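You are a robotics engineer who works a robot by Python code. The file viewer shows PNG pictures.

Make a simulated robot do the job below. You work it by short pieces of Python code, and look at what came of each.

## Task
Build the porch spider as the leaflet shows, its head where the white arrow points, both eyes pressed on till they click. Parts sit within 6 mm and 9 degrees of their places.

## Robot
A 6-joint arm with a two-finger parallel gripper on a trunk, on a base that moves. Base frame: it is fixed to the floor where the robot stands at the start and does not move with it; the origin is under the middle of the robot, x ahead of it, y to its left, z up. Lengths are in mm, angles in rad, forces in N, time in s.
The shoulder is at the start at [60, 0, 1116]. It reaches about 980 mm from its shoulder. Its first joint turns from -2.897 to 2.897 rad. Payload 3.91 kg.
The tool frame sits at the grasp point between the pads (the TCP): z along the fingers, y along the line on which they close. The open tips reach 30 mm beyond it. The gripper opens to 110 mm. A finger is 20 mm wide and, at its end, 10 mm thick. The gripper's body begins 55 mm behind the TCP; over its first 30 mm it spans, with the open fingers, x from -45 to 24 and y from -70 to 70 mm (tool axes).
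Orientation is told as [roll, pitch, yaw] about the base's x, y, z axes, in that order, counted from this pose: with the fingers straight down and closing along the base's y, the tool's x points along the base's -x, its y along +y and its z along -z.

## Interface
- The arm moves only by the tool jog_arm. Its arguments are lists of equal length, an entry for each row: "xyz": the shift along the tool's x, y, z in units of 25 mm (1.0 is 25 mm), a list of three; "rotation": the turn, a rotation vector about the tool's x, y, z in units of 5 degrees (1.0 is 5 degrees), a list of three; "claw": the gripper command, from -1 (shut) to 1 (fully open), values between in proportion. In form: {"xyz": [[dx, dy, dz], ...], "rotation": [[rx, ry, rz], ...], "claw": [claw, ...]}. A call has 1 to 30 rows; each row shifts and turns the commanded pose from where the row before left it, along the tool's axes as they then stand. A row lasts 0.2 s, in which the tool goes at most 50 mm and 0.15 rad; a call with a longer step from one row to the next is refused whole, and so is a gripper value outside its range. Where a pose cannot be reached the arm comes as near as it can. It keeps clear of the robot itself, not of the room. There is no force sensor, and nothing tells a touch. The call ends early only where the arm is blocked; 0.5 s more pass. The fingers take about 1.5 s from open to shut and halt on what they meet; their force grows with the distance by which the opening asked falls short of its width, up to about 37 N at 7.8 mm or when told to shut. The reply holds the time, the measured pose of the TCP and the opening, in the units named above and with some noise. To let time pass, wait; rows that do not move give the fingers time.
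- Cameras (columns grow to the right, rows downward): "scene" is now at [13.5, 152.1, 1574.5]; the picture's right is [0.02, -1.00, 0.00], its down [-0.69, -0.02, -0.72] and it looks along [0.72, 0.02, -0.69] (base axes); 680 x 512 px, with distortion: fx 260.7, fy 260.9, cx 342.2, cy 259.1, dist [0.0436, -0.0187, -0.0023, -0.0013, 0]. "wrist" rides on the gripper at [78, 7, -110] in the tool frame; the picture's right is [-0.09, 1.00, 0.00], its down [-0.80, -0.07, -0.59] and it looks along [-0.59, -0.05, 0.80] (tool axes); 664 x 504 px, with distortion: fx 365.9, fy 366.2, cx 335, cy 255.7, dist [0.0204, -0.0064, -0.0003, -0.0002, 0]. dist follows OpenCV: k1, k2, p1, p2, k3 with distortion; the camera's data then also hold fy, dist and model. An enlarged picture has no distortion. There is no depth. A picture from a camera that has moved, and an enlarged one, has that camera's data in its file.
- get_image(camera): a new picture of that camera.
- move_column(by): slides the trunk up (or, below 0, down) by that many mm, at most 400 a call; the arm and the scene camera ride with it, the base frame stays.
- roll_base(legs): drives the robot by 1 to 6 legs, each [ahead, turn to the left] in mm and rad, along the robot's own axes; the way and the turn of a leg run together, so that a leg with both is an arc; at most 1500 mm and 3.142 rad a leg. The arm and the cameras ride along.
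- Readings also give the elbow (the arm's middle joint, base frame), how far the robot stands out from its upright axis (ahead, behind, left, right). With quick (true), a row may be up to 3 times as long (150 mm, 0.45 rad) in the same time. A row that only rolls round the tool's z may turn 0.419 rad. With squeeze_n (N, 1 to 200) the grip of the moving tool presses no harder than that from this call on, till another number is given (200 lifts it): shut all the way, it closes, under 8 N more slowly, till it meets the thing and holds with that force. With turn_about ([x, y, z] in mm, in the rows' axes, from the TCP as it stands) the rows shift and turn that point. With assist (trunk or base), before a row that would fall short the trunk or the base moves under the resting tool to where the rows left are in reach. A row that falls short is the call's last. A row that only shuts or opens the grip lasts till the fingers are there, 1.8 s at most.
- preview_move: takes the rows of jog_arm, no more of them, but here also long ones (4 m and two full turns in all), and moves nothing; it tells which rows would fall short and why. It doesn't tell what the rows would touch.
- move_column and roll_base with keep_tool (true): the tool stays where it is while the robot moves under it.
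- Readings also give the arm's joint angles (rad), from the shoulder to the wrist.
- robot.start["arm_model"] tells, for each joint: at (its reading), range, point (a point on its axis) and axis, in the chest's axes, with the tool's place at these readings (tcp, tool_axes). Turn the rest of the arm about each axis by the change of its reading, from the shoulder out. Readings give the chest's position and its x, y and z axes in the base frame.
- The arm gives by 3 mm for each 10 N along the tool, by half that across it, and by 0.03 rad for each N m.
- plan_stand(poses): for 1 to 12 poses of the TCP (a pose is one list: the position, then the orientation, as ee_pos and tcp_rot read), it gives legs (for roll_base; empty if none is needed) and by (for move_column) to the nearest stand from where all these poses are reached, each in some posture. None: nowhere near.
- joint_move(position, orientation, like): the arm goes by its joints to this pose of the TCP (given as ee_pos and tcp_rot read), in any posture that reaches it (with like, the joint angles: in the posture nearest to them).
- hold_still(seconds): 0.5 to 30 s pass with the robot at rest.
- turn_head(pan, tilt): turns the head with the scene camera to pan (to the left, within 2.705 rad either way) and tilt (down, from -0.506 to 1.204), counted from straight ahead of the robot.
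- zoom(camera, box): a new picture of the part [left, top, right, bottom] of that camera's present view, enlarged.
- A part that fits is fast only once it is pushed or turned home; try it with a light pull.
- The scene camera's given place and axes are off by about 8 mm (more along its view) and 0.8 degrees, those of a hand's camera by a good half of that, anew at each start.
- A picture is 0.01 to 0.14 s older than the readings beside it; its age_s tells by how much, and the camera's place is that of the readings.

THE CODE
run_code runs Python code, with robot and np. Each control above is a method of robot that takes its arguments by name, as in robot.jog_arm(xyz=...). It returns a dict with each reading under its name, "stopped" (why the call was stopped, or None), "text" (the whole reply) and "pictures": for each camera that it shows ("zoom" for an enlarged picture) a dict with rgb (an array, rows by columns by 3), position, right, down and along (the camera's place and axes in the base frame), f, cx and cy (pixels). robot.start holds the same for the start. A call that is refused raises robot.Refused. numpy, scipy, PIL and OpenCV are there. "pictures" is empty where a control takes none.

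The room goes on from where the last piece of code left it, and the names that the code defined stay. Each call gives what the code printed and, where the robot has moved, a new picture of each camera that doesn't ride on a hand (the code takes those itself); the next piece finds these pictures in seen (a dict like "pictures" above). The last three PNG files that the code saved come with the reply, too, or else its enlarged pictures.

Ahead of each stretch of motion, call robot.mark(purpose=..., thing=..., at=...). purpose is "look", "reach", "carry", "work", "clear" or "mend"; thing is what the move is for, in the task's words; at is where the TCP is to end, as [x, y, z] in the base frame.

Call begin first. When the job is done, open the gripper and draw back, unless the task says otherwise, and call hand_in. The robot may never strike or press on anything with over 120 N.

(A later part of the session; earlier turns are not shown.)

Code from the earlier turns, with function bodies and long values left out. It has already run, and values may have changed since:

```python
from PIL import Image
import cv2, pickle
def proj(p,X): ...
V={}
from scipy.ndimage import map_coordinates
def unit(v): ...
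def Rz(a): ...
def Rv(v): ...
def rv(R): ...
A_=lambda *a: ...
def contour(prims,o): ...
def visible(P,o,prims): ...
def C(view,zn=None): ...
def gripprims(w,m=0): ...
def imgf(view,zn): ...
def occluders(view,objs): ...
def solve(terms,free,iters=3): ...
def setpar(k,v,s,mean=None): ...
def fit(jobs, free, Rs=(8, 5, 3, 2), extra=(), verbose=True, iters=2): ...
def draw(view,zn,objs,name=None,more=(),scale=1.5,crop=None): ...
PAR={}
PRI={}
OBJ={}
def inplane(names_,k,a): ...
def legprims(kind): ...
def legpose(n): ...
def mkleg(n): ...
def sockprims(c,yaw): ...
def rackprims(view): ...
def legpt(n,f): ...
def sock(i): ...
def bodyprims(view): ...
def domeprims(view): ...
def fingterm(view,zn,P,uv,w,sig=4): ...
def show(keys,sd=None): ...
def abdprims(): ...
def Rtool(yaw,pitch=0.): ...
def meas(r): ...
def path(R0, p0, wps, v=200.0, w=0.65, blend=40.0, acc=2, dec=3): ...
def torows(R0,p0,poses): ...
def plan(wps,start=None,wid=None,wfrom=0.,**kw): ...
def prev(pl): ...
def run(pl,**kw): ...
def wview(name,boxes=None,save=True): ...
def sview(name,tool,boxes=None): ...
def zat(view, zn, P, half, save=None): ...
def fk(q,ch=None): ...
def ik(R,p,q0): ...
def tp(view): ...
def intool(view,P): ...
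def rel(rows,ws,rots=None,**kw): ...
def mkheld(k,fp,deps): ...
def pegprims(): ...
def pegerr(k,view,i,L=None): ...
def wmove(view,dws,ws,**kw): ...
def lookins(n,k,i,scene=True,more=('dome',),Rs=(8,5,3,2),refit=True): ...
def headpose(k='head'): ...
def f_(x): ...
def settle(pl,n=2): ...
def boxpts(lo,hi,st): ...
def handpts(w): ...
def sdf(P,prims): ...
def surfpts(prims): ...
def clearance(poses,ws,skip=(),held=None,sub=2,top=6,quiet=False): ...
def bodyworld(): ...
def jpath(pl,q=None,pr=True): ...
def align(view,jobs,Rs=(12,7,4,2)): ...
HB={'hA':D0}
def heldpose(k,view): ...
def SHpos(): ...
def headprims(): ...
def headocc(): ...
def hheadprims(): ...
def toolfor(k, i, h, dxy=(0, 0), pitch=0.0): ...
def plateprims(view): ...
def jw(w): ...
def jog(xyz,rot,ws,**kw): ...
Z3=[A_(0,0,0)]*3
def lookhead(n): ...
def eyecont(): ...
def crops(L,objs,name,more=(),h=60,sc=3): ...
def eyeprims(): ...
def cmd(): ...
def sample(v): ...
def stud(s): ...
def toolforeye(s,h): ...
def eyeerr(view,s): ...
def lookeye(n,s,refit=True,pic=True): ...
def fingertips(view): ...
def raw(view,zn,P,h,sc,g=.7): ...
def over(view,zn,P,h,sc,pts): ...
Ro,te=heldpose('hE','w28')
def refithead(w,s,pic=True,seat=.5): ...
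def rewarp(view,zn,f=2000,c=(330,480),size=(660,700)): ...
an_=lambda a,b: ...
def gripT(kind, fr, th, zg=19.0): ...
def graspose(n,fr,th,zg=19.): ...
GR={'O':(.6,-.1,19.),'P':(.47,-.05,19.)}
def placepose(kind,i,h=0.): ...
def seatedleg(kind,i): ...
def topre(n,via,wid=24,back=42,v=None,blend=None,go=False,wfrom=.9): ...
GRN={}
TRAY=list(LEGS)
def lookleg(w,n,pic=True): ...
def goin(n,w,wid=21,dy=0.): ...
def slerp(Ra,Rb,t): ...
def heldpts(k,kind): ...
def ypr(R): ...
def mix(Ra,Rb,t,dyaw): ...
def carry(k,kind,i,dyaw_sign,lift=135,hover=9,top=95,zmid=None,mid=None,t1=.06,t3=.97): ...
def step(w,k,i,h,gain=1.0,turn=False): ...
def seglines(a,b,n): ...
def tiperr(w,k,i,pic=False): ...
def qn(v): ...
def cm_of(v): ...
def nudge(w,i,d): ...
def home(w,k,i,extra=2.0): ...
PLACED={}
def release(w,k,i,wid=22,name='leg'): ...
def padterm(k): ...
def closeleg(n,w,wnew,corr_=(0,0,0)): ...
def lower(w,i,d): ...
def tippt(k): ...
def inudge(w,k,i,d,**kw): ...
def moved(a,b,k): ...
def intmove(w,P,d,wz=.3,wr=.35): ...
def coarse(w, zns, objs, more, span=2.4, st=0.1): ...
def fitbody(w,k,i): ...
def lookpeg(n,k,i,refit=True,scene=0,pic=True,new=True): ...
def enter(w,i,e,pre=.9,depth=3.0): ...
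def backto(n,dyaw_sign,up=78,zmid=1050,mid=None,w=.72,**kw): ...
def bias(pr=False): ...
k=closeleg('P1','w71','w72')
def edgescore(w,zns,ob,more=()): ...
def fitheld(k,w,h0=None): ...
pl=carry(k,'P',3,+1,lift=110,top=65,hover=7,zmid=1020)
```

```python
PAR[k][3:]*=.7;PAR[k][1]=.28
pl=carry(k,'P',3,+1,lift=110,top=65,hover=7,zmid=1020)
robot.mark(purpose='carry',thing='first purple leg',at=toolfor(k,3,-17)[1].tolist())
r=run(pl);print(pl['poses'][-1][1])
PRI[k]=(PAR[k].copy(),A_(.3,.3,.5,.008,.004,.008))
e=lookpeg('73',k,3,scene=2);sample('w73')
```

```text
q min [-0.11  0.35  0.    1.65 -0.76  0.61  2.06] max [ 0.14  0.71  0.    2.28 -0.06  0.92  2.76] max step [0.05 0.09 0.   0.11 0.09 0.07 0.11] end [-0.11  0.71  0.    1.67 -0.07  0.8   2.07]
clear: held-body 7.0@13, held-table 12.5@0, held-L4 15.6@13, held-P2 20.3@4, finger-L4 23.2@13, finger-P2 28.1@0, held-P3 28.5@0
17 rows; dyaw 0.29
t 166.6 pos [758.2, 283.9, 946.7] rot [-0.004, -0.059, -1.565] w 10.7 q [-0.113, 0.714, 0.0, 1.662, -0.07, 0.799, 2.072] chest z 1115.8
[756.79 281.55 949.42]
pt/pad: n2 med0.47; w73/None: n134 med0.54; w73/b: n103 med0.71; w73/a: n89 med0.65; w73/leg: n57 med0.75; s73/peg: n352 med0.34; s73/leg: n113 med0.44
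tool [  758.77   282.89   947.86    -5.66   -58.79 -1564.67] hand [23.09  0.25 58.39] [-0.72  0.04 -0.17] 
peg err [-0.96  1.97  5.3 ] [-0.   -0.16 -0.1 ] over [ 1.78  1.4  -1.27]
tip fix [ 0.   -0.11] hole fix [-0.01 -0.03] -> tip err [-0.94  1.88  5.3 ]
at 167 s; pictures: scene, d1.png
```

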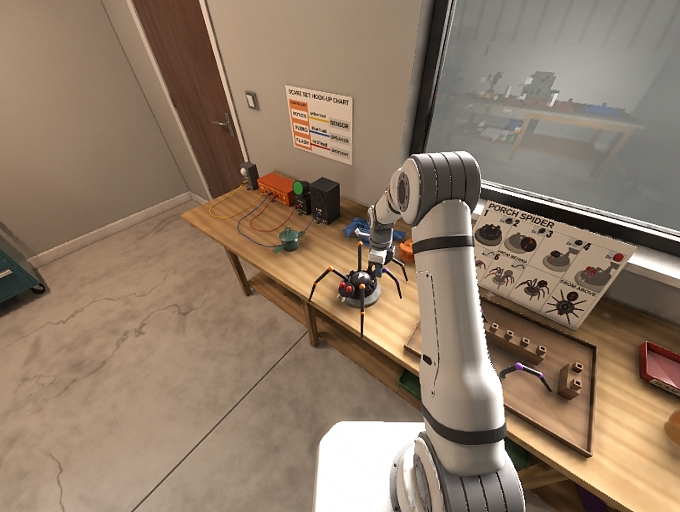

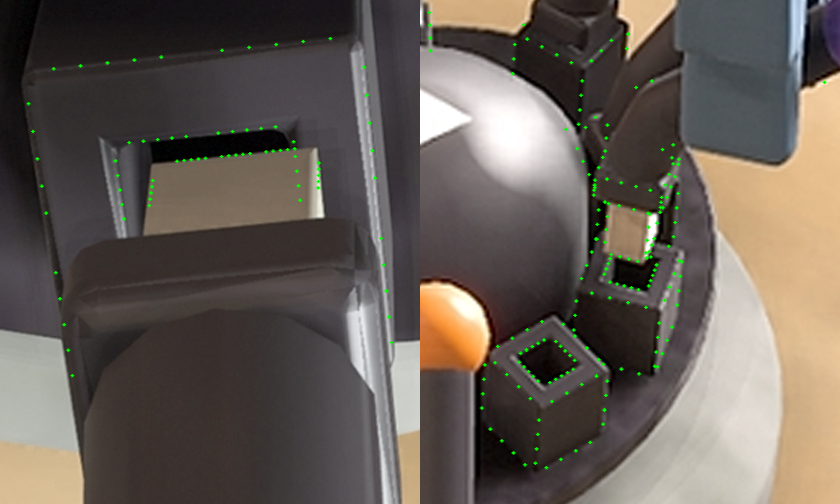

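```python
r=lower('w73',3,(.85,-1.6,-3.6))
e=lookpeg('74',k,3,scene=0)
```

```text
t 167.7 pos [755.5, 283.1, 944.6] rot [-0.004, -0.059, -1.565] w 10.7 q [-0.115, 0.716, 0.0, 1.669, -0.072, 0.787, 2.073] chest z 1115.8
pt/pad: n2 med0.34; w74/None: n130 med0.61; w74/b: n90 med0.52; w74/a: n93 med0.51; w74/leg: n55 med0.50
tool [  756.84   283.02   945.13    -5.93   -58.58 -1565.16] hand [23.08  0.25 58.38] [-0.81 -0.01 -0.31] 
peg err [-1.1   0.06  2.59] [ 0.07 -0.2   0.02] over [ 1.08  2.1  -0.13]
tip fix [-0.01 -0.11] hole fix [ 0.1  -0.05] -> tip err [-1.21 -0.01  2.59]
at 168 s; pictures: scene, d1.png
```

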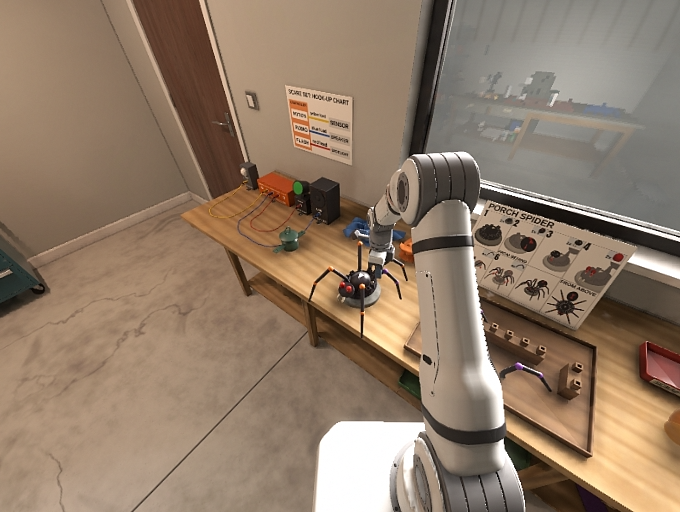

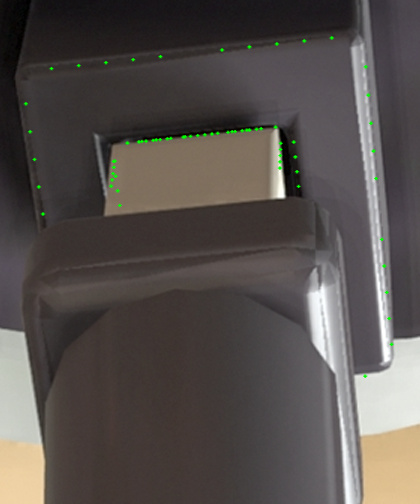

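```python
r=nudge('w74',3,(.9,0,-1.2))
e=lookpeg('75',k,3,scene=0)
```

```text
t 168.6 pos [756.5, 281.5, 943.5] rot [-0.004, -0.059, -1.565] w 10.7 q [-0.113, 0.716, 0.0, 1.674, -0.072, 0.784, 2.073] chest z 1115.8
pt/pad: n2 med0.25; w75/None: n131 med0.45; w75/b: n100 med0.62; w75/a: n89 med0.84; w75/leg: n56 med0.64
tool [  756.07   281.53   943.04    -4.09   -58.71 -1566.34] hand [23.08  0.22 58.38] [-0.79  0.01 -0.33] 
peg err [ 0.38 -0.61  0.49] [ 0.15 -0.19 -0.02] over [ 0.3   1.51 -1.02]
tip fix [-0.   -0.11] hole fix [-0.02 -0.04] -> tip err [ 0.39 -0.68  0.49]
at 169 s; pictures: scene, d1.png
```

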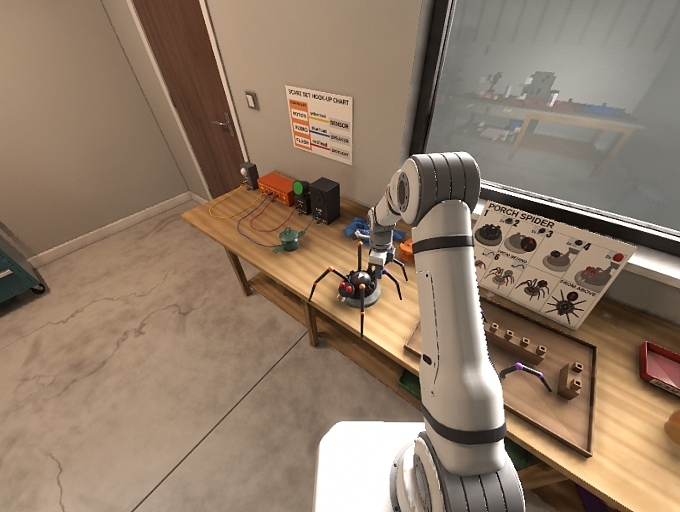

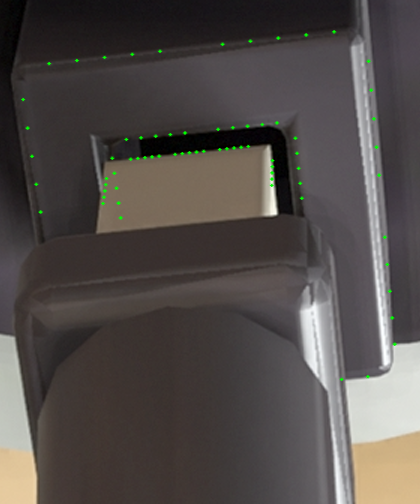

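```python
r=enter('w75',3,e*[.6,1,1])
e=lookpeg('76',k,3,scene=1)
```

```text
t 170.0 pos [756.9, 282.1, 943.8] rot [-0.003, -0.048, -1.565] w 10.7 q [-0.108, 0.714, 0.0, 1.681, -0.061, 0.77, 2.059] chest z 1115.8
pt/pad: n2 med0.34; w76/None: n131 med0.55; w76/b: n103 med0.70; w76/a: n90 med0.91; w76/leg: n52 med0.57
tool [  755.94   280.74   942.19    -0.74   -48.1  -1566.02] hand [23.07  0.24 58.38] [-0.77 -0.   -0.27] 
peg err [ 0.37 -0.48 -0.14] [ 0.33  0.41 -0.05] over [-0.5   0.47  1.63]
tip fix [-0.05 -0.12] hole fix [-0.05 -0.03] -> tip err [ 0.37 -0.57 -0.14]
at 170 s; pictures: scene, d1.png
```

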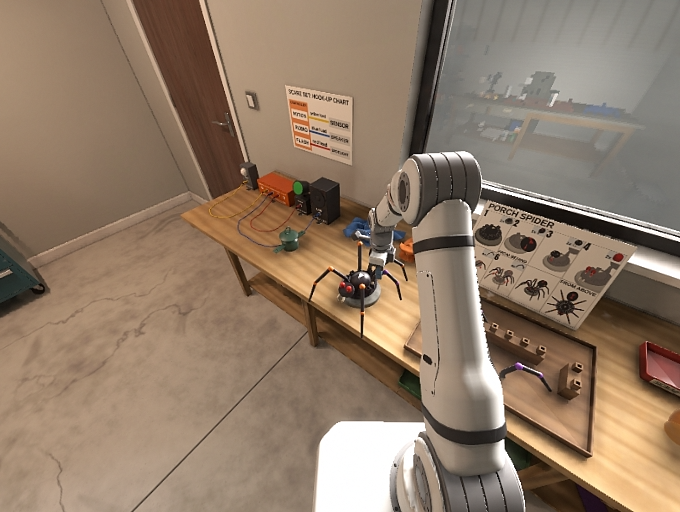

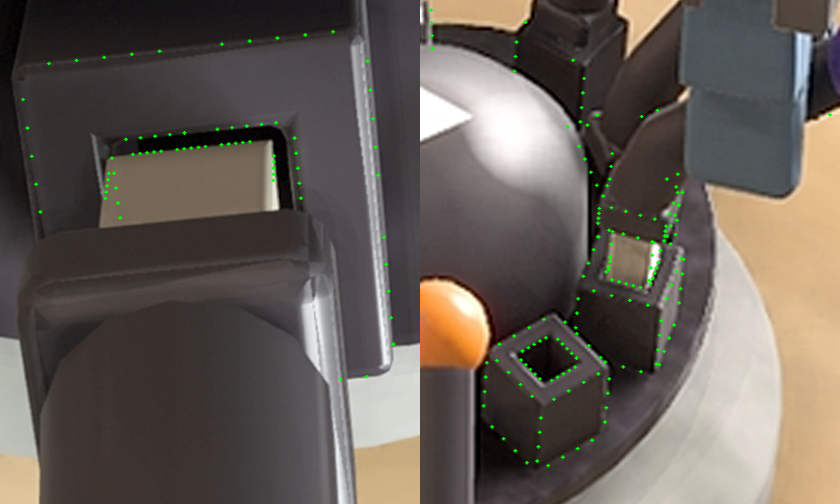

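```python
robot.mark(purpose='mend',thing='first purple leg',at=toolfor(k,3,-3)[1].tolist())
Rs=Rz(sock(3)[1])
r=wmove('w76',[Rs@A_(-.1,.3,2.1),Rs@A_(-.15,.4,0),A_(0,0,0),A_(0,0,-1.8)]+Z3[:2],0)
e=lookpeg('77',k,3,scene=0)
```

```text
t 171.2 pos [756.8, 282.2, 943.9] rot [-0.003, -0.049, -1.565] w 10.7 q [-0.11, 0.714, 0.0, 1.679, -0.065, 0.773, 2.065] chest z 1115.9
pt/pad: n2 med0.38; w77/None: n131 med0.61; w77/b: n97 med0.84; w77/a: n86 med0.77; w77/leg: n50 med0.53
tool [  756.2    280.47   941.59    -2.68   -50.84 -1565.11] hand [23.05  0.25 58.36] [-0.81 -0.04 -0.29] 
peg err [ 0.88 -0.37 -0.78] [0.26 0.21 0.02] over [-0.94 -0.06  0.73]
at 171 s; pictures: scene, d1.png
```

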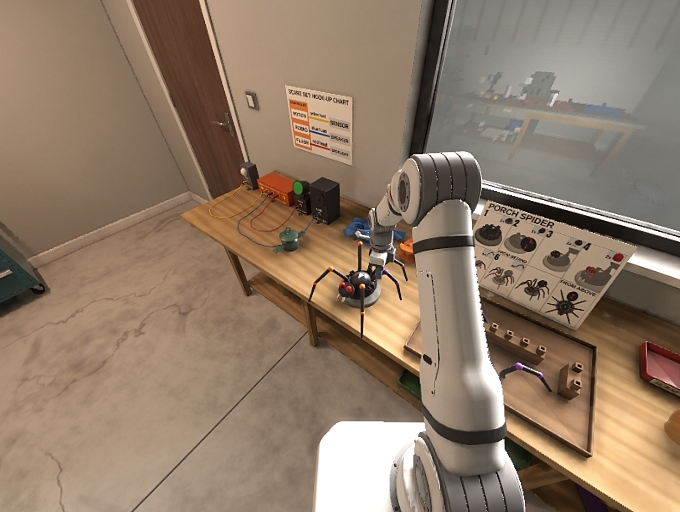

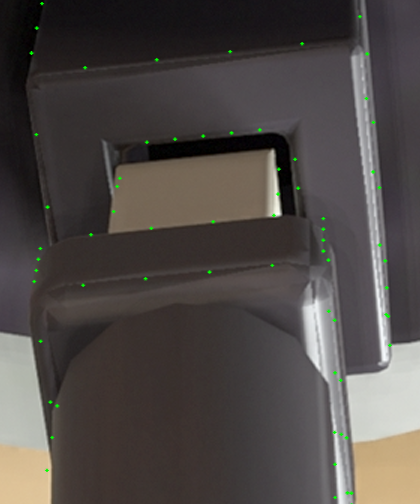

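```python
r=wmove('w77',[Rs@A_(0,-.25,2.2),Rs@A_(0,-.3,1.8)]+Z3,0)
e=lookpeg('78',k,3,scene=2)
```

```text
t 172.3 pos [753.9, 280.7, 945.3] rot [-0.01, -0.054, -1.566] w 10.7 q [-0.112, 0.71, 0.0, 1.679, -0.065, 0.785, 2.066] chest z 1115.8
pt/pad: n2 med0.33; w78/None: n136 med0.48; w78/b: n100 med0.65; w78/a: n94 med0.65; w78/leg: n57 med0.65; s78/peg: n343 med0.31; s78/leg: n113 med0.31
tool [  754.32   281.24   944.98    -7.89   -54.79 -1564.45] hand [23.01  0.25 58.52] [-0.82  0.1  -0.32] 
peg err [ 0.41 -2.65  2.38] [-0.04  0.13  0.07] over [-2.28  0.69  0.12]
tip fix [-0.03 -0.1 ] hole fix [-0.03 -0.01] -> tip err [ 0.41 -2.74  2.38]
at 172 s; pictures: scene, d1.png
```

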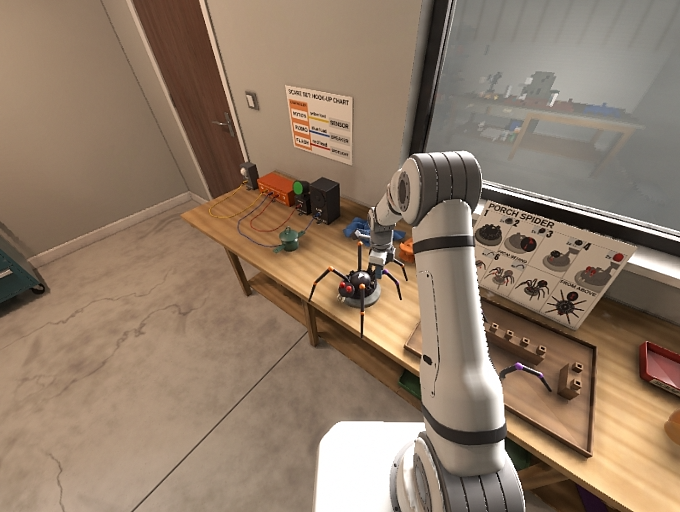

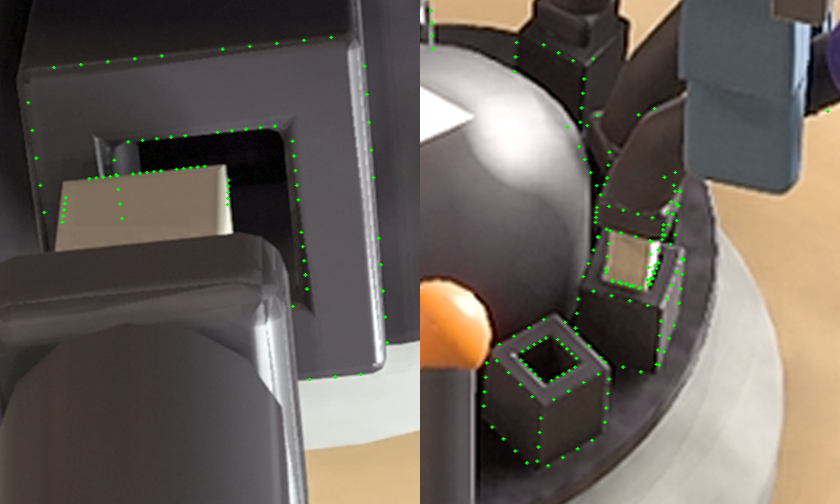

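```python
import inspect
robot.mark(purpose='carry',thing='purple leg',at=toolfor(k,3,-17)[1].tolist())
nudge('w78',3,(-.35,2.55,-.7))
e=lookpeg('79',k,3);print(e)
```

```text
t 173.2 pos [757.4, 281.6, 945.8] rot [-0.01, -0.054, -1.566] w 10.7 q [-0.11, 0.716, 0.0, 1.669, -0.065, 0.789, 2.063] chest z 1115.8
pt/pad: n2 med0.23; w79/None: n131 med0.44; w79/b: n101 med0.98; w79/a: n88 med0.63; w79/leg: n56 med0.66
tool [  757.87   280.94   944.68    -9.67   -53.82 -1564.26] hand [23.09  0.22 58.37] [-0.78  0.06 -0.33] 
peg err [0.59 0.72 2.24] [-0.18  0.15  0.08] over [-1.28  0.02  0.51]
tip fix [-0.01 -0.12] hole fix [-0.   -0.03] -> tip err [0.58 0.63 2.24]
[0.58 0.63 2.24]
at 173 s; pictures: scene, d1.png
```

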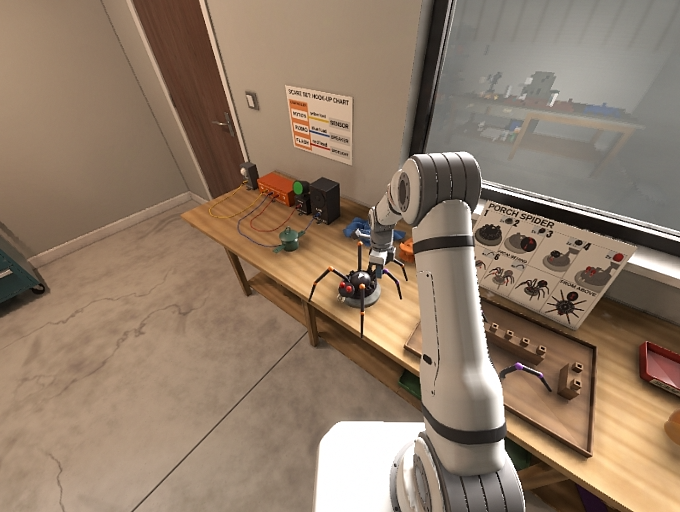

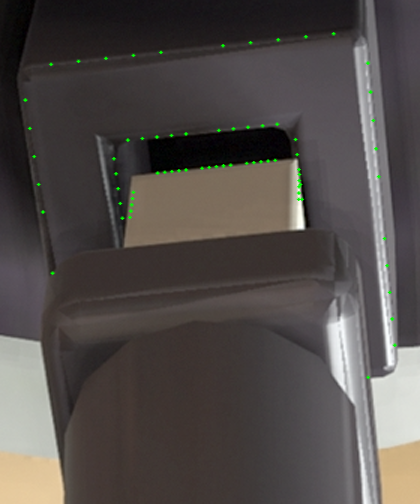

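```python
enter('w79',3,e)
e=lookpeg('80',k,3);print(e)
```

```text
t 174.5 pos [757.2, 283.0, 938.4] rot [-0.011, -0.054, -1.566] w 10.7 q [-0.11, 0.726, 0.0, 1.669, -0.065, 0.782, 2.063] chest z 1115.8
pt/pad: n2 med0.15; w80/None: n126 med0.51; w80/b: n103 med0.83; w80/a: n75 med0.54; w80/leg: n48 med0.65
tool [  757.7    281.42   938.59   -11.04   -54.8  -1564.14] hand [23.08  0.19 58.31] [-0.75 -0.04 -0.36] 
peg err [ 0.23  0.41 -3.8 ] [-0.29 -0.01  0.11] over [-0.83 -0.07 -0.33]
[ 0.23  0.41 -3.8 ]
at 175 s; pictures: scene, d1.png
```

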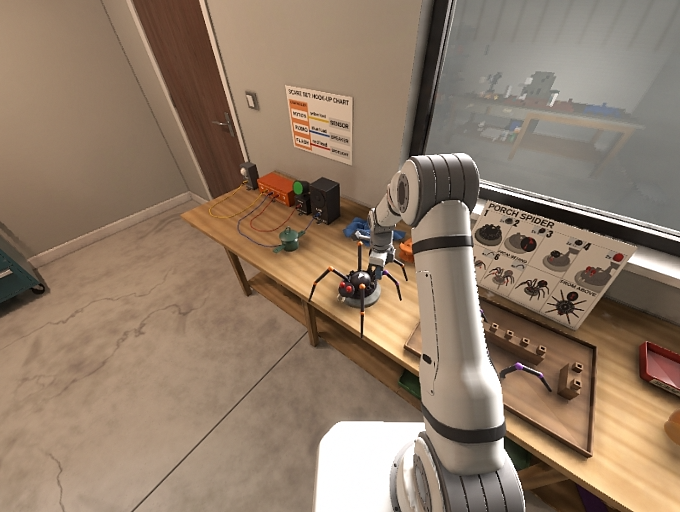

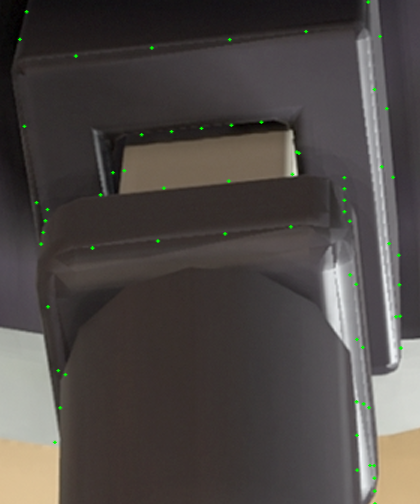

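```python
home('w80',k,3)
e=lookpeg('81',k,3);print(e)
```

```text
t 175.8 pos [756.6, 281.5, 927.0] rot [-0.012, -0.055, -1.563] w 10.7 q [-0.11, 0.75, 0.0, 1.665, -0.065, 0.759, 2.063] chest z 1117.1
pt/pad: n2 med0.13; w81/None: n127 med0.58; w81/b: n95 med0.73; w81/a: n69 med0.53; w81/leg: n46 med0.56
tool [  757.61   281.48   926.3    -10.4    -55.07 -1562.28] hand [23.07  0.2  58.36] [-0.81 -0.06 -0.41] 
peg err [  0.21   0.36 -16.15] [-0.2  -0.05  0.27] over [-0.79 -0.11  2.28]
[  0.21   0.36 -16.15]
at 176 s; pictures: scene, d1.png
```

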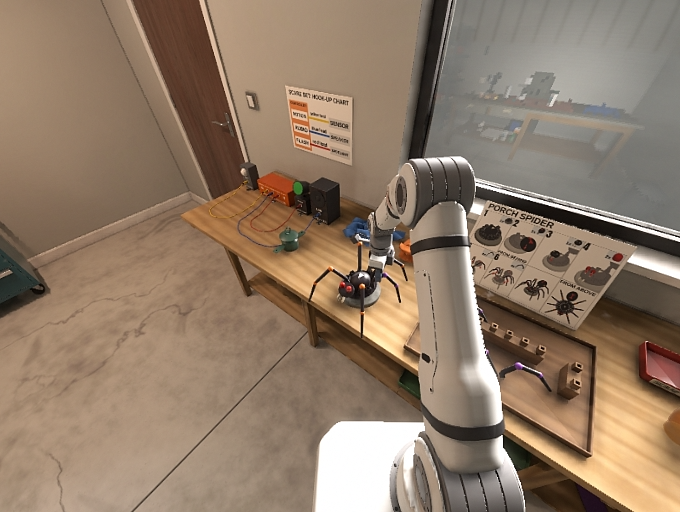

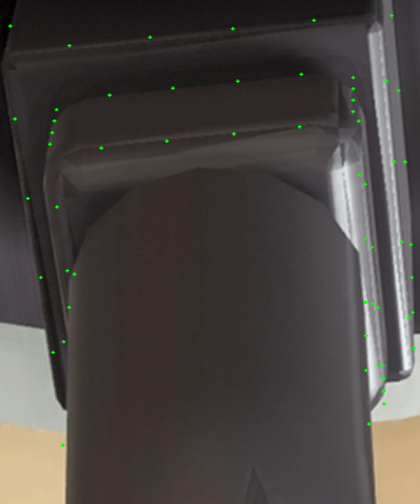

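```python
release('w81',k,3,wid=19,name='purple leg')
print(TRAY,PLACED,[ (n,legpose(n)[1].round(1),PAR[n]) for n in TRAY if n[0]=='P'])
for s in (1,-1):
    try:
        pl=backto('P2',s,up=85,zmid=1050)
    except Exception as ex: print(s,ex)
```

```text
t 176.7 pos [759.1, 282.6, 925.4] rot [-0.012, -0.055, -1.563] w 18.8 q [-0.11, 0.752, 0.0, 1.665, -0.065, 0.757, 2.063] chest z 1114.6
['P2', 'P3', 'P4'] {1: 'O', 9: 'O', 6: 'O', 4: 'O', 3: 'P'} [('P2', array([637. ,  -6.2, 825.1]), array([637.02,  -6.2 ,  -1.97])), ('P3', array([ 585.3, -129.6,  825.1]), array([ 585.27, -129.6 ,   -1.48])), ('P4', array([769.7,  11.2, 825.1]), array([769.68,  11.18,  -1.82]))]
q min [-0.12  0.37  0.    1.64 -0.58  0.6  -3.73] max [0.25 0.75 0.   2.12 0.38 1.14 2.07] max step [0.02 0.05 0.   0.05 0.08 0.08 0.2 ] end [ 0.21  0.58  0.    2.12 -0.58  0.77 -3.69]
clear: finger-L3 1.9@0, finger-L4 9.0@0, finger-P2 12.5@46, hand-L4 30.1@0, hand-L1 38.6@0, finger-body 39.3@0
50 rows; dyaw 5.88
q min [-0.12  0.45  0.    1.64 -0.58  0.76  2.06] max [ 0.21  0.75  0.    2.12 -0.07  0.98  2.59] max step [0.05 0.07 0.   0.08 0.07 0.06 0.07] end [ 0.21  0.58  0.    2.12 -0.58  0.77  2.59]
clear: finger-L3 1.9@0, finger-L4 9.0@0, finger-P2 12.5@13, hand-L4 29.9@0, hand-L1 38.4@0, finger-body 39.1@0
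17 rows; dyaw -0.4
at 177 s; pictures: scene
```

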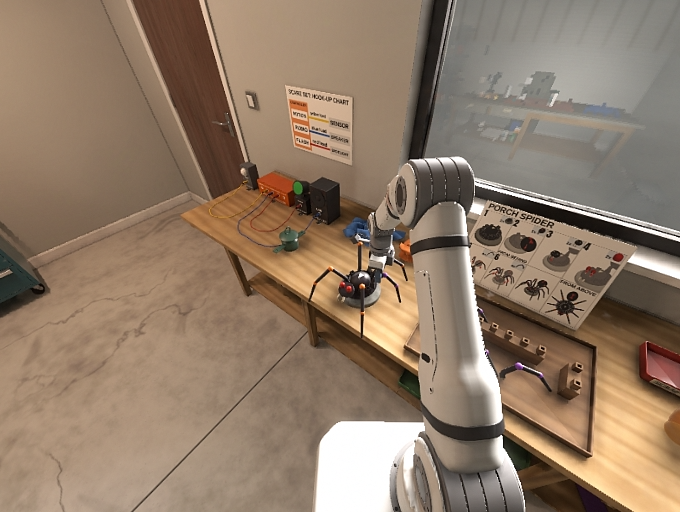

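```python
n='P2'
robot.mark(purpose='reach',thing='purple leg',at=graspose(n,*GRN.get(n,GR['P']))[1].tolist())
run(pl)
lookleg('w82',n);sample('w82')
```

```text
t 180.2 pos [644.7, 16.0, 926.2] rot [-0.005, -0.455, -1.964] w 23.9 q [0.213, 0.583, 0.0, 2.126, -0.578, 0.766, 2.583] chest z 1114.6
w82/None: n508 med0.33; w82/leg: n131 med0.86; w82/peg: n36 med0.93
dv [-0.68  0.49  0.05] leg moved [0.04 0.01 3.43] to go (tool axes) [ 0.25  0.62 43.84] turn [-0.21 -0.04  0.13]
at 180 s; pictures: scene, d1.png
```

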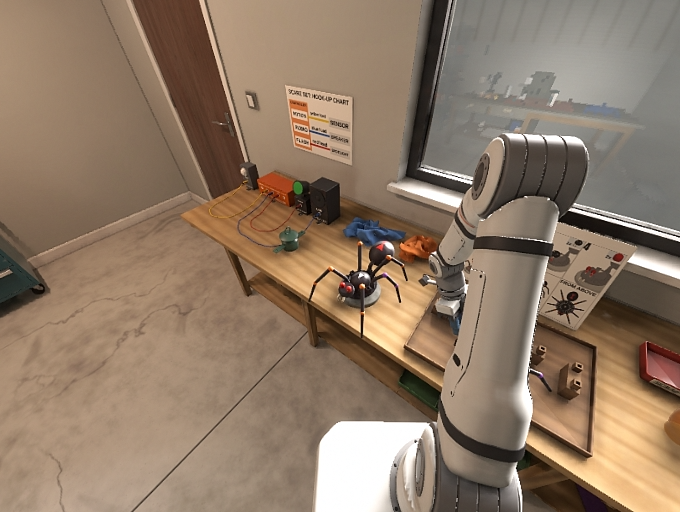

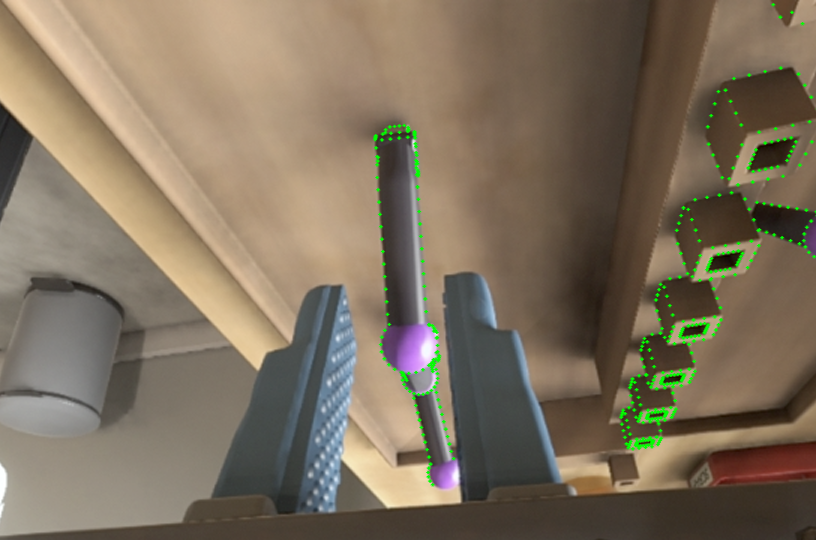

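```python
goin(n,'w82',wid=21)
lookleg('w83',n);sample('w83')
```

```text
t 181.9 pos [637.1, -1.9, 883.6] rot [0.009, -0.456, -1.97] w 20.9 q [0.251, 0.663, 0.0, 2.155, -0.691, 0.663, 2.683] chest z 1114.7
w83/None: n352 med0.36; w83/leg: n130 med0.54; w83/peg: n37 med0.82
dv [-0.48  0.34 -0.26] leg moved [ 0.03  0.01 -1.36] to go (tool axes) [ 0.66  0.69 -1.37] turn [ 0.36  0.08 -0.13]
at 182 s; pictures: scene, d1.png
```

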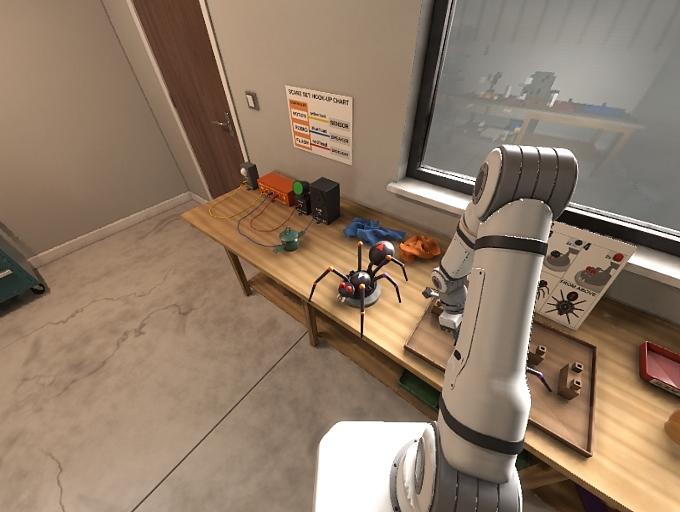

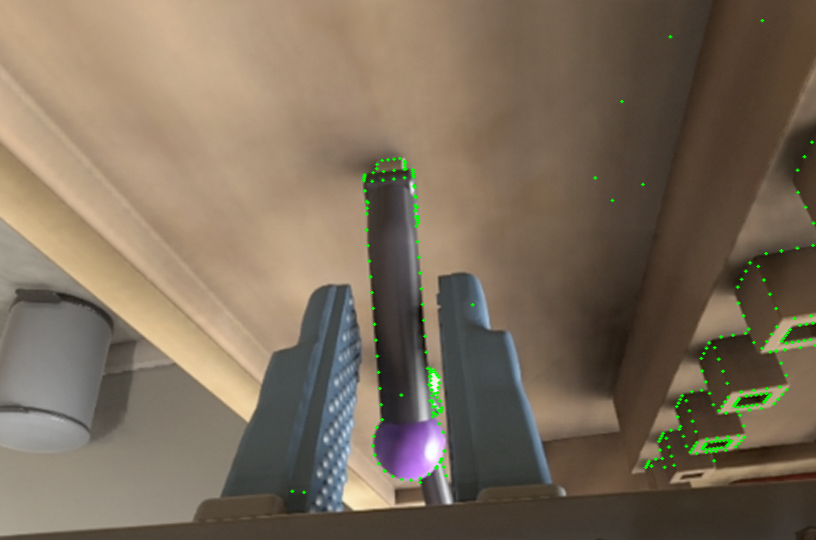

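```python
k=closeleg(n,'w83','w84',corr_=(0,.55,0));print(k,PAR[k][:3],np.degrees(PAR[k][3:]))
```

```text
t 183.2 pos [637.3, -1.8, 883.2] rot [0.009, -0.456, -1.97] w 10.5 q [0.251, 0.665, 0.0, 2.154, -0.691, 0.663, 2.683] chest z 1114.6
[(np.float64(4.81), -0.84), (np.float64(4.81), -0.81), (np.float64(4.81), -0.69), (np.float64(4.9), 0.0), (np.float64(4.91), 0.04), (np.float64(4.94), 0.33), (np.float64(4.74), 0.65)]
in hand [22.67  0.24 55.11] shift [-0.03  0.31  0.09] turn [-0.71  0.06  0.04]
hP2 [22.67  0.24 55.11] [-0.71  0.06  0.04]
at 183 s; pictures: scene, d1.png
```

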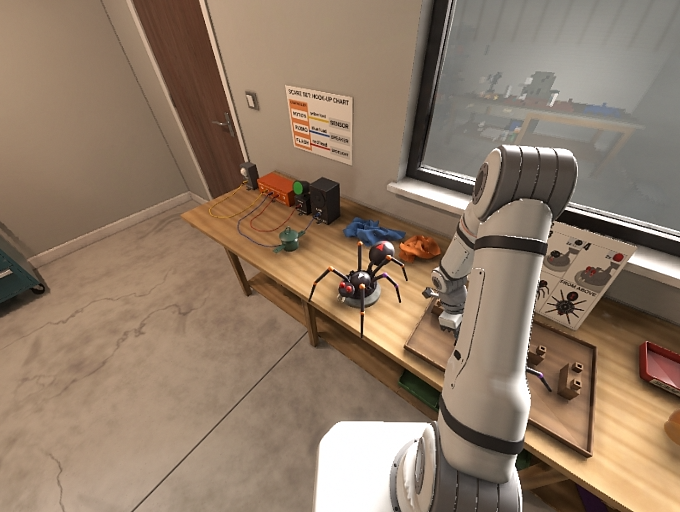

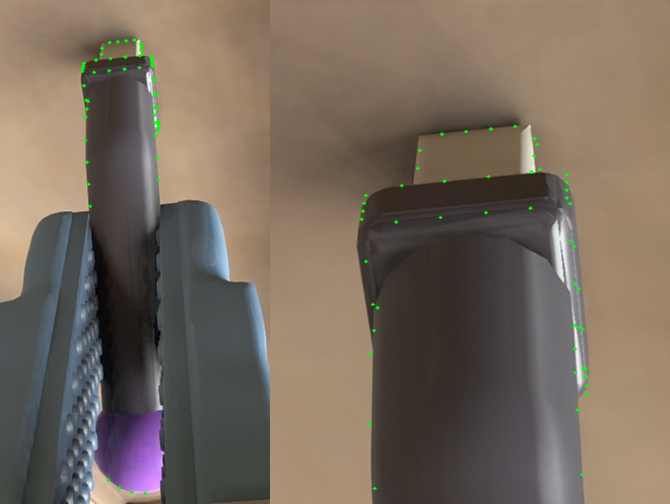

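```python
i=2
for kw in [dict(lift=125,top=85),dict(lift=135,top=110)]:
    pl=carry(k,'P',i,-1,hover=7,**kw)
    print([np.round(p[1]).astype(int).tolist() for p in pl['poses']])
```

```text
q min [-0.15  0.37  0.    1.73 -0.69  0.66  2.43] max [ 0.26  0.67  0.    2.15 -0.03  1.    2.69] max step [0.07 0.08 0.   0.07 0.09 0.07 0.07] end [-0.15  0.67  0.    1.76 -0.03  0.76  2.69]
clear: held-P3 -1.0@0, held-body 7.0@15, held-table 12.4@0, held-L1 15.7@15, held-L3 15.8@15, finger-L1 21.9@15, finger-L3 24.7@15
19 rows; dyaw -0.21
[[639, -2, 896], [639, -2, 917], [639, -2, 950], [639, -2, 986], [645, 20, 1015], [656, 62, 1026], [668, 105, 1035], [679, 148, 1040], [691, 191, 1041], [702, 234, 1037], [713, 277, 1031], [718, 294, 1006], [718, 294, 978], [718, 294, 962], [718, 294, 951], [718, 294, 946]]
q min [-0.15  0.35  0.    1.71 -0.69  0.66  2.42] max [ 0.25  0.67  0.    2.15 -0.02  1.06  2.69] max step [0.07 0.08 0.   0.07 0.09 0.08 0.07] end [-0.15  0.67  0.    1.76 -0.03  0.76  2.69]
clear: held-P3 -1.1@0, held-body 7.0@16, held-table 12.6@0, held-L1 15.7@16, held-L3 15.8@16, finger-L1 21.9@16, finger-L3 24.7@16
20 rows; dyaw -0.21
[[639, -2, 896], [639, -2, 918], [639, -2, 951], [639, -2, 987], [643, 11, 1022], [654, 52, 1039], [665, 94, 1053], [676, 137, 1062], [688, 181, 1065], [700, 226, 1063], [711, 270, 1058], [718, 293, 1034], [718, 294, 1001], [718, 294, 978], [718, 294, 962], [718, 294, 951], [718, 294, 946]]
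at 183 s; pictures: none, as the robot has not moved
```

```python
print(PAR['shP'],PAR['LS'])
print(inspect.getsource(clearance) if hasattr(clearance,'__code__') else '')
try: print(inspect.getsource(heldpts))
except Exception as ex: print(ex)
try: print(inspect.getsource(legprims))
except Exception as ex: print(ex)
Ro,t=heldpose(k,'w84');sh=PAR['shP']
print('P2 pts',[ (t+Ro@A_(sh[2*j],0,sh[2*j+1])).round(1) for j in range(3)])
R3,t3=legpose('P3');print('P3 pts',t3,[ (t3+R3@A_(sh[2*j],0,sh[2*j+1])).round(1) for j in range(3)])
```

```text
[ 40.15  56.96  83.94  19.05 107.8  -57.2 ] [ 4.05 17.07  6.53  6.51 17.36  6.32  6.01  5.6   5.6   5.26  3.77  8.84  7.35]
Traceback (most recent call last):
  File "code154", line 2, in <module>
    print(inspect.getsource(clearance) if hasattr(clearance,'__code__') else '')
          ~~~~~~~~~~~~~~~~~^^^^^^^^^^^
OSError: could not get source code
at 183 s; pictures: none, as the robot has not moved
```

```python
Ro,t=heldpose(k,'w84');sh=PAR['shP']
A2=[t]+[ (t+Ro@A_(sh[2*j],0,sh[2*j+1])) for j in range(3)]
R3,t3=legpose('P3');A3=[t3]+[ (t3+R3@A_(sh[2*j],0,sh[2*j+1])) for j in range(3)]
print(np.round(A2,1),np.round(A3,1))
def seg(A): return np.vstack([np.linspace(A[j],A[j+1],60) for j in range(len(A)-1)])
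S2=seg(A2);S3=seg([t3+A_(0,0,-17)]+A3)
for dz in (0,5,10,20,30,40,60,80):
    D=np.linalg.norm((S2+A_(0,0,dz))[:,None]-S3[None],axis=2);j=np.unravel_index(D.argmin(),D.shape);print(dz,D.min().round(1),S2[j[0]].round(),S3[j[1]].round())
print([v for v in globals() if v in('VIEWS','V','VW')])
import glob;print(sorted(glob.glob('*.png'))[:80])
```

```text
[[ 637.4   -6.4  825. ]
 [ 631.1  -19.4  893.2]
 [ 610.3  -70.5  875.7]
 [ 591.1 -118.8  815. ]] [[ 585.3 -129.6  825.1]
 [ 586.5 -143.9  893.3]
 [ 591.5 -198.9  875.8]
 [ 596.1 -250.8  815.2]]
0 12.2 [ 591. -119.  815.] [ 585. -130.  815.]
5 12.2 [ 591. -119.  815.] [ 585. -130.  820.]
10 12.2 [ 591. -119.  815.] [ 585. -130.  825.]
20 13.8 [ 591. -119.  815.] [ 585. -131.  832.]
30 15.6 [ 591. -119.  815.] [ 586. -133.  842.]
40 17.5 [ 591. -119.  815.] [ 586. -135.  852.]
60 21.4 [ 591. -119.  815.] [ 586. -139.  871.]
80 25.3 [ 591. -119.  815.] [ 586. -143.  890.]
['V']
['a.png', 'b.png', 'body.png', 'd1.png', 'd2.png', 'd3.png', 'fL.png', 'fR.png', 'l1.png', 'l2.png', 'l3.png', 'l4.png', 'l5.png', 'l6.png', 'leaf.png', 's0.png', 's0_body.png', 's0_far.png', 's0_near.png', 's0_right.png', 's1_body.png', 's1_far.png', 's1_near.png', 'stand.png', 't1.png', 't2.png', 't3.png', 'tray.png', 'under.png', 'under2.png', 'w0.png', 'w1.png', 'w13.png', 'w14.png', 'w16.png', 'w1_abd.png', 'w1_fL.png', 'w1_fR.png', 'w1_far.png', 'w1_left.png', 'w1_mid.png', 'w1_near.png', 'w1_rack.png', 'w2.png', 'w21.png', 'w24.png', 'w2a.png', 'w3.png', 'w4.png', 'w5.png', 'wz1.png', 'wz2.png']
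at 183 s; pictures: none, as the robot has not moved
```

```python
print(type(V),list(V.keys())[:10] if isinstance(V,dict) else '')
X=A_(588,-124,820)
res=[]
for vn,v in V.items():
    zs=[None]
    try:
        zs+= [z for z in v.get('z',{}).keys()]
    except Exception: pass
    res.append((vn,list(v.keys()) if isinstance(v,dict) else type(v)))
print(res[:3])
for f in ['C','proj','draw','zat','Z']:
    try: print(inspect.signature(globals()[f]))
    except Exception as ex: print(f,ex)
```

```text
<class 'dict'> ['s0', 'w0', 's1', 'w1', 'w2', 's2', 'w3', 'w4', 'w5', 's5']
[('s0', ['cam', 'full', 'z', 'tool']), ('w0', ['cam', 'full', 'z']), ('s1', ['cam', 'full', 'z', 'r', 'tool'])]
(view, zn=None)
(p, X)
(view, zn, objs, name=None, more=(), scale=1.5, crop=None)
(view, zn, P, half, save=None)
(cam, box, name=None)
at 183 s; pictures: none, as the robot has not moved
```

```python
cands=[]
for vn,v in V.items():
    for zn in [None]+list(v['z'].keys()):
        try:
            c=C(vn,zn);uv=proj(c,np.array([X,X+A_(0,0,10),X+A_(10,0,0),X+A_(0,10,0)]))
            if (X-np.array(c['position']))@np.array(c['along'])<=0: continue
            h,w_=c['rgb'].shape[:2] if 'rgb' in c else (504,664)
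            if 15<uv[0][0]<w_-15 and 15<uv[0][1]<h-15:
                cands.append((float(np.linalg.norm(uv[1:]-uv[0],axis=1).max()/10),vn,zn,uv[0].round()))
        except Exception as ex:
            err=ex
cands.sort(key=lambda a:-a[0]);print(cands[:25]);print(C('w82').keys())
```

```text
[(3.861883390606939, 'w42', 'leg', array([624.,  75.])), (3.788991535968364, 'w41', 'leg', array([610.,  79.])), (3.7203490459337125, 'w40', 'leg', array([611.,  83.])), (3.276329897187381, 'w1', 'near', array([130., 126.])), (3.02656319980337, 'w0', 'b', array([132., 237.])), (2.9538335879759874, 'w1', 'mid', array([432., 113.])), (2.7165272520766877, 'w72', 'leg', array([452., 377.])), (2.706839428148959, 'w84', 'leg', array([366., 356.])), (2.686637726428258, 'w82', 'leg', array([358., 372.])), (2.6590071954834125, 'w70', 'leg', array([443., 398.])), (2.563659192727118, 'w83', 'leg', array([356., 345.])), (2.5536714840227446, 'w71', 'leg', array([436., 365.])), (2.49189067303012, 's1', 'near', array([460., 310.])), (2.3779367895671495, 'w0', 'a', array([570., 276.])), (2.3641348258632187, 'w42', None, array([502.,  89.])), (2.363103573669177, 'w41', None, array([502.,  89.])), (1.9449477212185315, 'w40', None, array([472.,  68.])), (1.9049835989417603, 'w22', None, array([616., 440.])), (1.8823189811648526, 'w65', 'leg', array([ 18., 373.])), (1.879861690915643, 'w23', None, array([615., 440.])), (1.8314355113749499, 's0', 'near', array([399., 294.])), (1.4829847882261333, 'w21', None, array([577., 382.])), (1.3522196584007022, 'w58', None, array([ 51., 273.])), (1.343519090081513, 'w57', None, array([ 53., 274.])), (1.2807646596387001, 'w84', None, array([342., 257.]))]
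dict_keys(['position', 'right', 'down', 'along', 'f', 'cx', 'cy', 'fy', 'dist', 'model', 'age_s', 'rgb'])
at 183 s; pictures: none, as the robot has not moved
```

```python
ims=[]
for sc_,vn,zn,uv in [cands[j] for j in (0,3,4,5,12,13)]:
    c=C(vn,zn);u,v=uv;h=int(32*sc_)
    im=np.array(c['rgb']);pad=cv2.copyMakeBorder(im,200,200,200,200,cv2.BORDER_CONSTANT)
    cr=pad[int(v)+200-h:int(v)+200+h,int(u)+200-h:int(u)+200+h];cr=cv2.resize(cr,(420,420),interpolation=cv2.INTER_CUBIC)
    for Pp in (A2[3],t3,t3+A_(0,0,-17)):
        q=(proj(c,Pp)[0]-[u-h,v-h])*420/(2*h);cv2.circle(cr,(int(q[0]),int(q[1])),2,(0,255,0),-1)
    cv2.putText(cr,f'{vn} {zn}',(5,20),0,.6,(255,255,0),2);ims.append(cr)
Image.fromarray(np.vstack([np.hstack(ims[:3]),np.hstack(ims[3:])])).save('d1.png')
```

```text
at 183 s; pictures: d1.png
```

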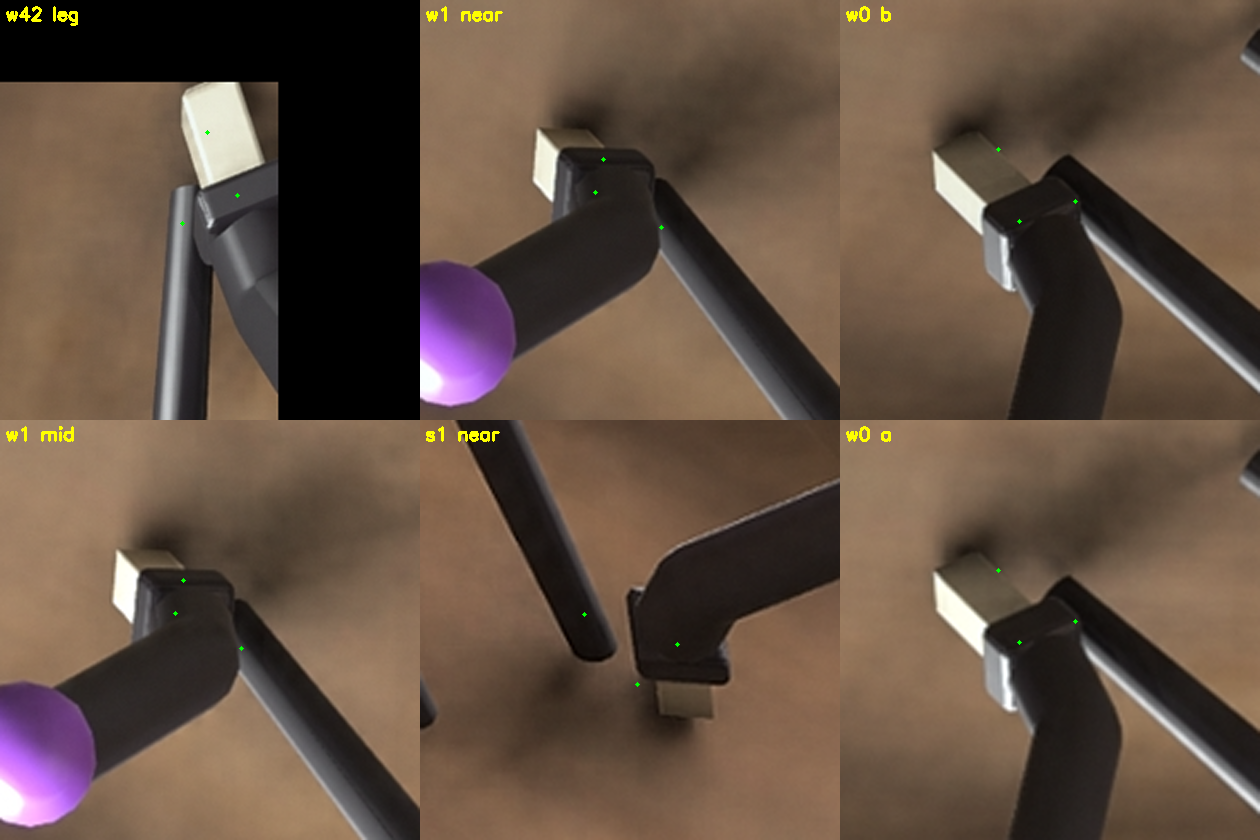

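```python
def carry(k,kind,i,dyaw_sign,lift=135,hover=9,top=95,zmid=None,mid=None,t1=.06,t3=.97,pre=None,w=.72,tm=.5,v=(170,200,235,235,170,110)):
    Rc,pc=cmd();Rb,pb=toolfor(k,i,hover)
    dy=(ypr(Rb)[2]-ypr(Rc)[2])%(2*np.pi)
    if dyaw_sign<0: dy-=2*np.pi
    o=A_(0,0,0) if pre is None else A_(pre[0],pre[1],0)*1.5
    p1=pc+o+A_(0,0,lift);p3=pb+A_(0,0,top)
    pm=(p1+p3)/2 if mid is None else A_(*mid,0);pm[2]=zmid or max(p1[2],p3[2])+15
    wp=[(Rc,pc+o+A_(0,0,lift*.62)),(mix(Rc,Rb,t1,dy),p1),(mix(Rc,Rb,tm,dy),pm),(mix(Rc,Rb,t3,dy),p3),(Rb,pb+A_(0,0,top*.45)),(Rb,pb)]
    v=list(v);bl=[10,35,80,35,10]
    if pre is not None: wp=[(Rc,pc+np.array(pre,float))]+wp;v=[60]+v;bl=[6]+bl
    pl=plan(wp,start=(Rc,pc),v=v,w=w,blend=bl)
    pl=settle(pl,min(3,max(0,30-len(pl['xyz']))) if len(pl['xyz'])<=30 else 3)
    Q=jpath(pl);clearance(pl['poses'],pl['ws'],held=heldpts(k,kind),top=7);print(len(pl['xyz']),'rows; dyaw',round(dy,2))
    return pl
pl=carry(k,'P',i,-1,hover=7,lift=125,top=90,pre=(5.5,13,8))
print([np.round(p[1],1).tolist() for p in pl['poses']][:6],cmd()[1])
clearance(pl['poses'][1:],pl['ws'][1:],held=heldpts(k,'P'),top=7)
prev(pl)
```

```text
q min [-0.15  0.39  0.    1.73 -0.69  0.66  2.45] max [ 0.25  0.67  0.    2.15 -0.03  1.02  2.69] max step [0.06 0.08 0.   0.06 0.09 0.07 0.06] end [-0.15  0.67  0.    1.76 -0.03  0.76  2.69]
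Traceback (most recent call last):
  File "code159", line 15, in <module>
    pl=carry(k,'P',i,-1,hover=7,lift=125,top=90,pre=(5.5,13,8))
  File "code159", line 13, in carry
    Q=jpath(pl);clearance(pl['poses'],pl['ws'],held=heldpts(k,kind),top=7);print(len(pl['xyz']),'rows; dyaw',round(dy,2))
                                                    ~~~~~~~^^^^^^^^
  File "code99", line 4, in heldpts
    h=PAR[k];return surfpts(xf(legprims(kind),Rv(h[3:])@HB[k],h[:3]))
                    ~~~~~~~^^^^^^^^^^^^^^^^^^^^^^^^^^^^^^^^^^^^^^^^^^
TypeError: 'numpy.ndarray' object is not callable
at 183 s; pictures: none, as the robot has not moved
```

```python
import types,traceback
mine=['A2','A3','R3','t3','seg','S2','S3','D','j','X','res','cands','c','uv','h','w_','im','pad','cr','q','Pp','ims','sc_','vn','zn','v','u','zs','err','dz','f','s','kw','sh','Ro','t']
def names(co):
    o=set()
    import dis
    for ins in dis.get_instructions(co):
        if ins.opname=='LOAD_GLOBAL': o.add(ins.argval)
    for cc in co.co_consts:
        if isinstance(cc,types.CodeType): o|=names(cc)
    return o
for nm_,fn_ in list(globals().items()):
    if isinstance(fn_,types.FunctionType) and fn_.__globals__ is globals():
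        hit=names(fn_.__code__)&set(mine)
        if hit: print(nm_,hit,fn_.__code__.co_filename)
print(type(surfpts))
```

```text
contour {'cr'} <string>
inplane {'cr'} code21
surfpts {'cr'} <string>
<class 'function'>
at 183 s; pictures: none, as the robot has not moved
```

```python
import dis
for fn_ in (contour,inplane,surfpts):
    ins=list(dis.get_instructions(fn_))
    for a_,x_ in enumerate(ins):
        if x_.opname=='LOAD_GLOBAL' and x_.argval=='cr':
            print(fn_.__name__,[(y_.opname[:10],y_.argrepr) for y_ in ins[a_:a_+12]]);
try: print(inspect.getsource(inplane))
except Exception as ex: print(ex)
```

```text
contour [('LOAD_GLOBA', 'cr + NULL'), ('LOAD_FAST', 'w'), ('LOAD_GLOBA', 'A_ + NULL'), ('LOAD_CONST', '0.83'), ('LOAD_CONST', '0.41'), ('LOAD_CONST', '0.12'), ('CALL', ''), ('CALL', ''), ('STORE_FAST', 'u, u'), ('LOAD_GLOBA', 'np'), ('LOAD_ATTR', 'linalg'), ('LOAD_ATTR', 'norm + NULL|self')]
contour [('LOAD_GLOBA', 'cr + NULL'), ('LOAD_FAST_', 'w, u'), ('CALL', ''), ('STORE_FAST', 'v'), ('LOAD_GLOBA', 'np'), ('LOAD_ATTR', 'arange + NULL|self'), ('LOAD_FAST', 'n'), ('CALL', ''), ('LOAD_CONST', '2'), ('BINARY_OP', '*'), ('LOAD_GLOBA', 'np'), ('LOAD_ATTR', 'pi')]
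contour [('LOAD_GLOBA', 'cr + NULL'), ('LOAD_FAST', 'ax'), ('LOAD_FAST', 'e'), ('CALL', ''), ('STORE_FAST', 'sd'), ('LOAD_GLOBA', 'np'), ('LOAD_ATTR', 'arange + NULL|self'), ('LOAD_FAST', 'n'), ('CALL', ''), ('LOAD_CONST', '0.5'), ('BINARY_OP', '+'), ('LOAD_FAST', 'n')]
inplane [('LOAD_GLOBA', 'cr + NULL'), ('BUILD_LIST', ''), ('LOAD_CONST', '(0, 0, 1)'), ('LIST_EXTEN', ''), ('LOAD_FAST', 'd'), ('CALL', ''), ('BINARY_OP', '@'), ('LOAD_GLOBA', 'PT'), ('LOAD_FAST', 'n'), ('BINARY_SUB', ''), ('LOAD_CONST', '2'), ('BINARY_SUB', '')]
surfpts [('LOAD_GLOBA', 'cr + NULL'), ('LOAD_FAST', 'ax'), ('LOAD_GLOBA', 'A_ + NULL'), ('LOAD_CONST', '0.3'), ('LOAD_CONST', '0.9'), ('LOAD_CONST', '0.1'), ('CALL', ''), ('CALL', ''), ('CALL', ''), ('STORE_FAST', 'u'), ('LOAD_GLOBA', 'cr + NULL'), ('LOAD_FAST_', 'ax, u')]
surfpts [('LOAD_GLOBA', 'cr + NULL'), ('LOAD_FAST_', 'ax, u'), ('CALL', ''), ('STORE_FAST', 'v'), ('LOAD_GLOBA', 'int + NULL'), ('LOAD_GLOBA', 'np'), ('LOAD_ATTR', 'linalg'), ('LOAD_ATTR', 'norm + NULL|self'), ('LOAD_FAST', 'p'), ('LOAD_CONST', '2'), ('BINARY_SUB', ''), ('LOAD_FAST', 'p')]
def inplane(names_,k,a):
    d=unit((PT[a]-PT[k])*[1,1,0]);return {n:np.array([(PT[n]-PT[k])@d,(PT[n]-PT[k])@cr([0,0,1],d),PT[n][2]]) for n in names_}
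at 183 s; pictures: none, as the robot has not moved
```

```python
cr=np.cross
pl=carry(k,'P',i,-1,hover=7,lift=125,top=90,pre=(5.5,13,8))
print([np.round(p_[1],1).tolist() for p_ in pl['poses']][:6],cmd()[1])
clearance(pl['poses'][1:],pl['ws'][1:],held=heldpts(k,'P'),top=7)
prev(pl)
```

```text
q min [-0.15  0.39  0.    1.73 -0.69  0.66  2.45] max [ 0.25  0.67  0.    2.15 -0.03  1.02  2.69] max step [0.06 0.08 0.   0.06 0.09 0.07 0.06] end [-0.15  0.67  0.    1.76 -0.03  0.76  2.69]
clear: held-table 3.5@0, held-P3 5.7@0, held-body 7.0@16, held-L1 15.7@16, held-L3 15.8@16, finger-L1 21.9@16, finger-L3 24.7@16
20 rows; dyaw -0.21
[[640.7, 0.6, 886.8], [643.3, 6.7, 890.6], [645.5, 11.9, 907.6], [646.8, 15.0, 940.0], [647.7, 17.0, 974.7], [650.5, 28.4, 1009.3]] [639.41  -2.46 884.87]
clear: held-body 7.0@15, held-table 7.3@0, held-P3 10.5@0, held-L1 15.7@15, held-L3 15.8@15, finger-L1 21.9@15, finger-L3 24.7@15
20 rows: every row is in reach
at 183 s; pictures: scene
```

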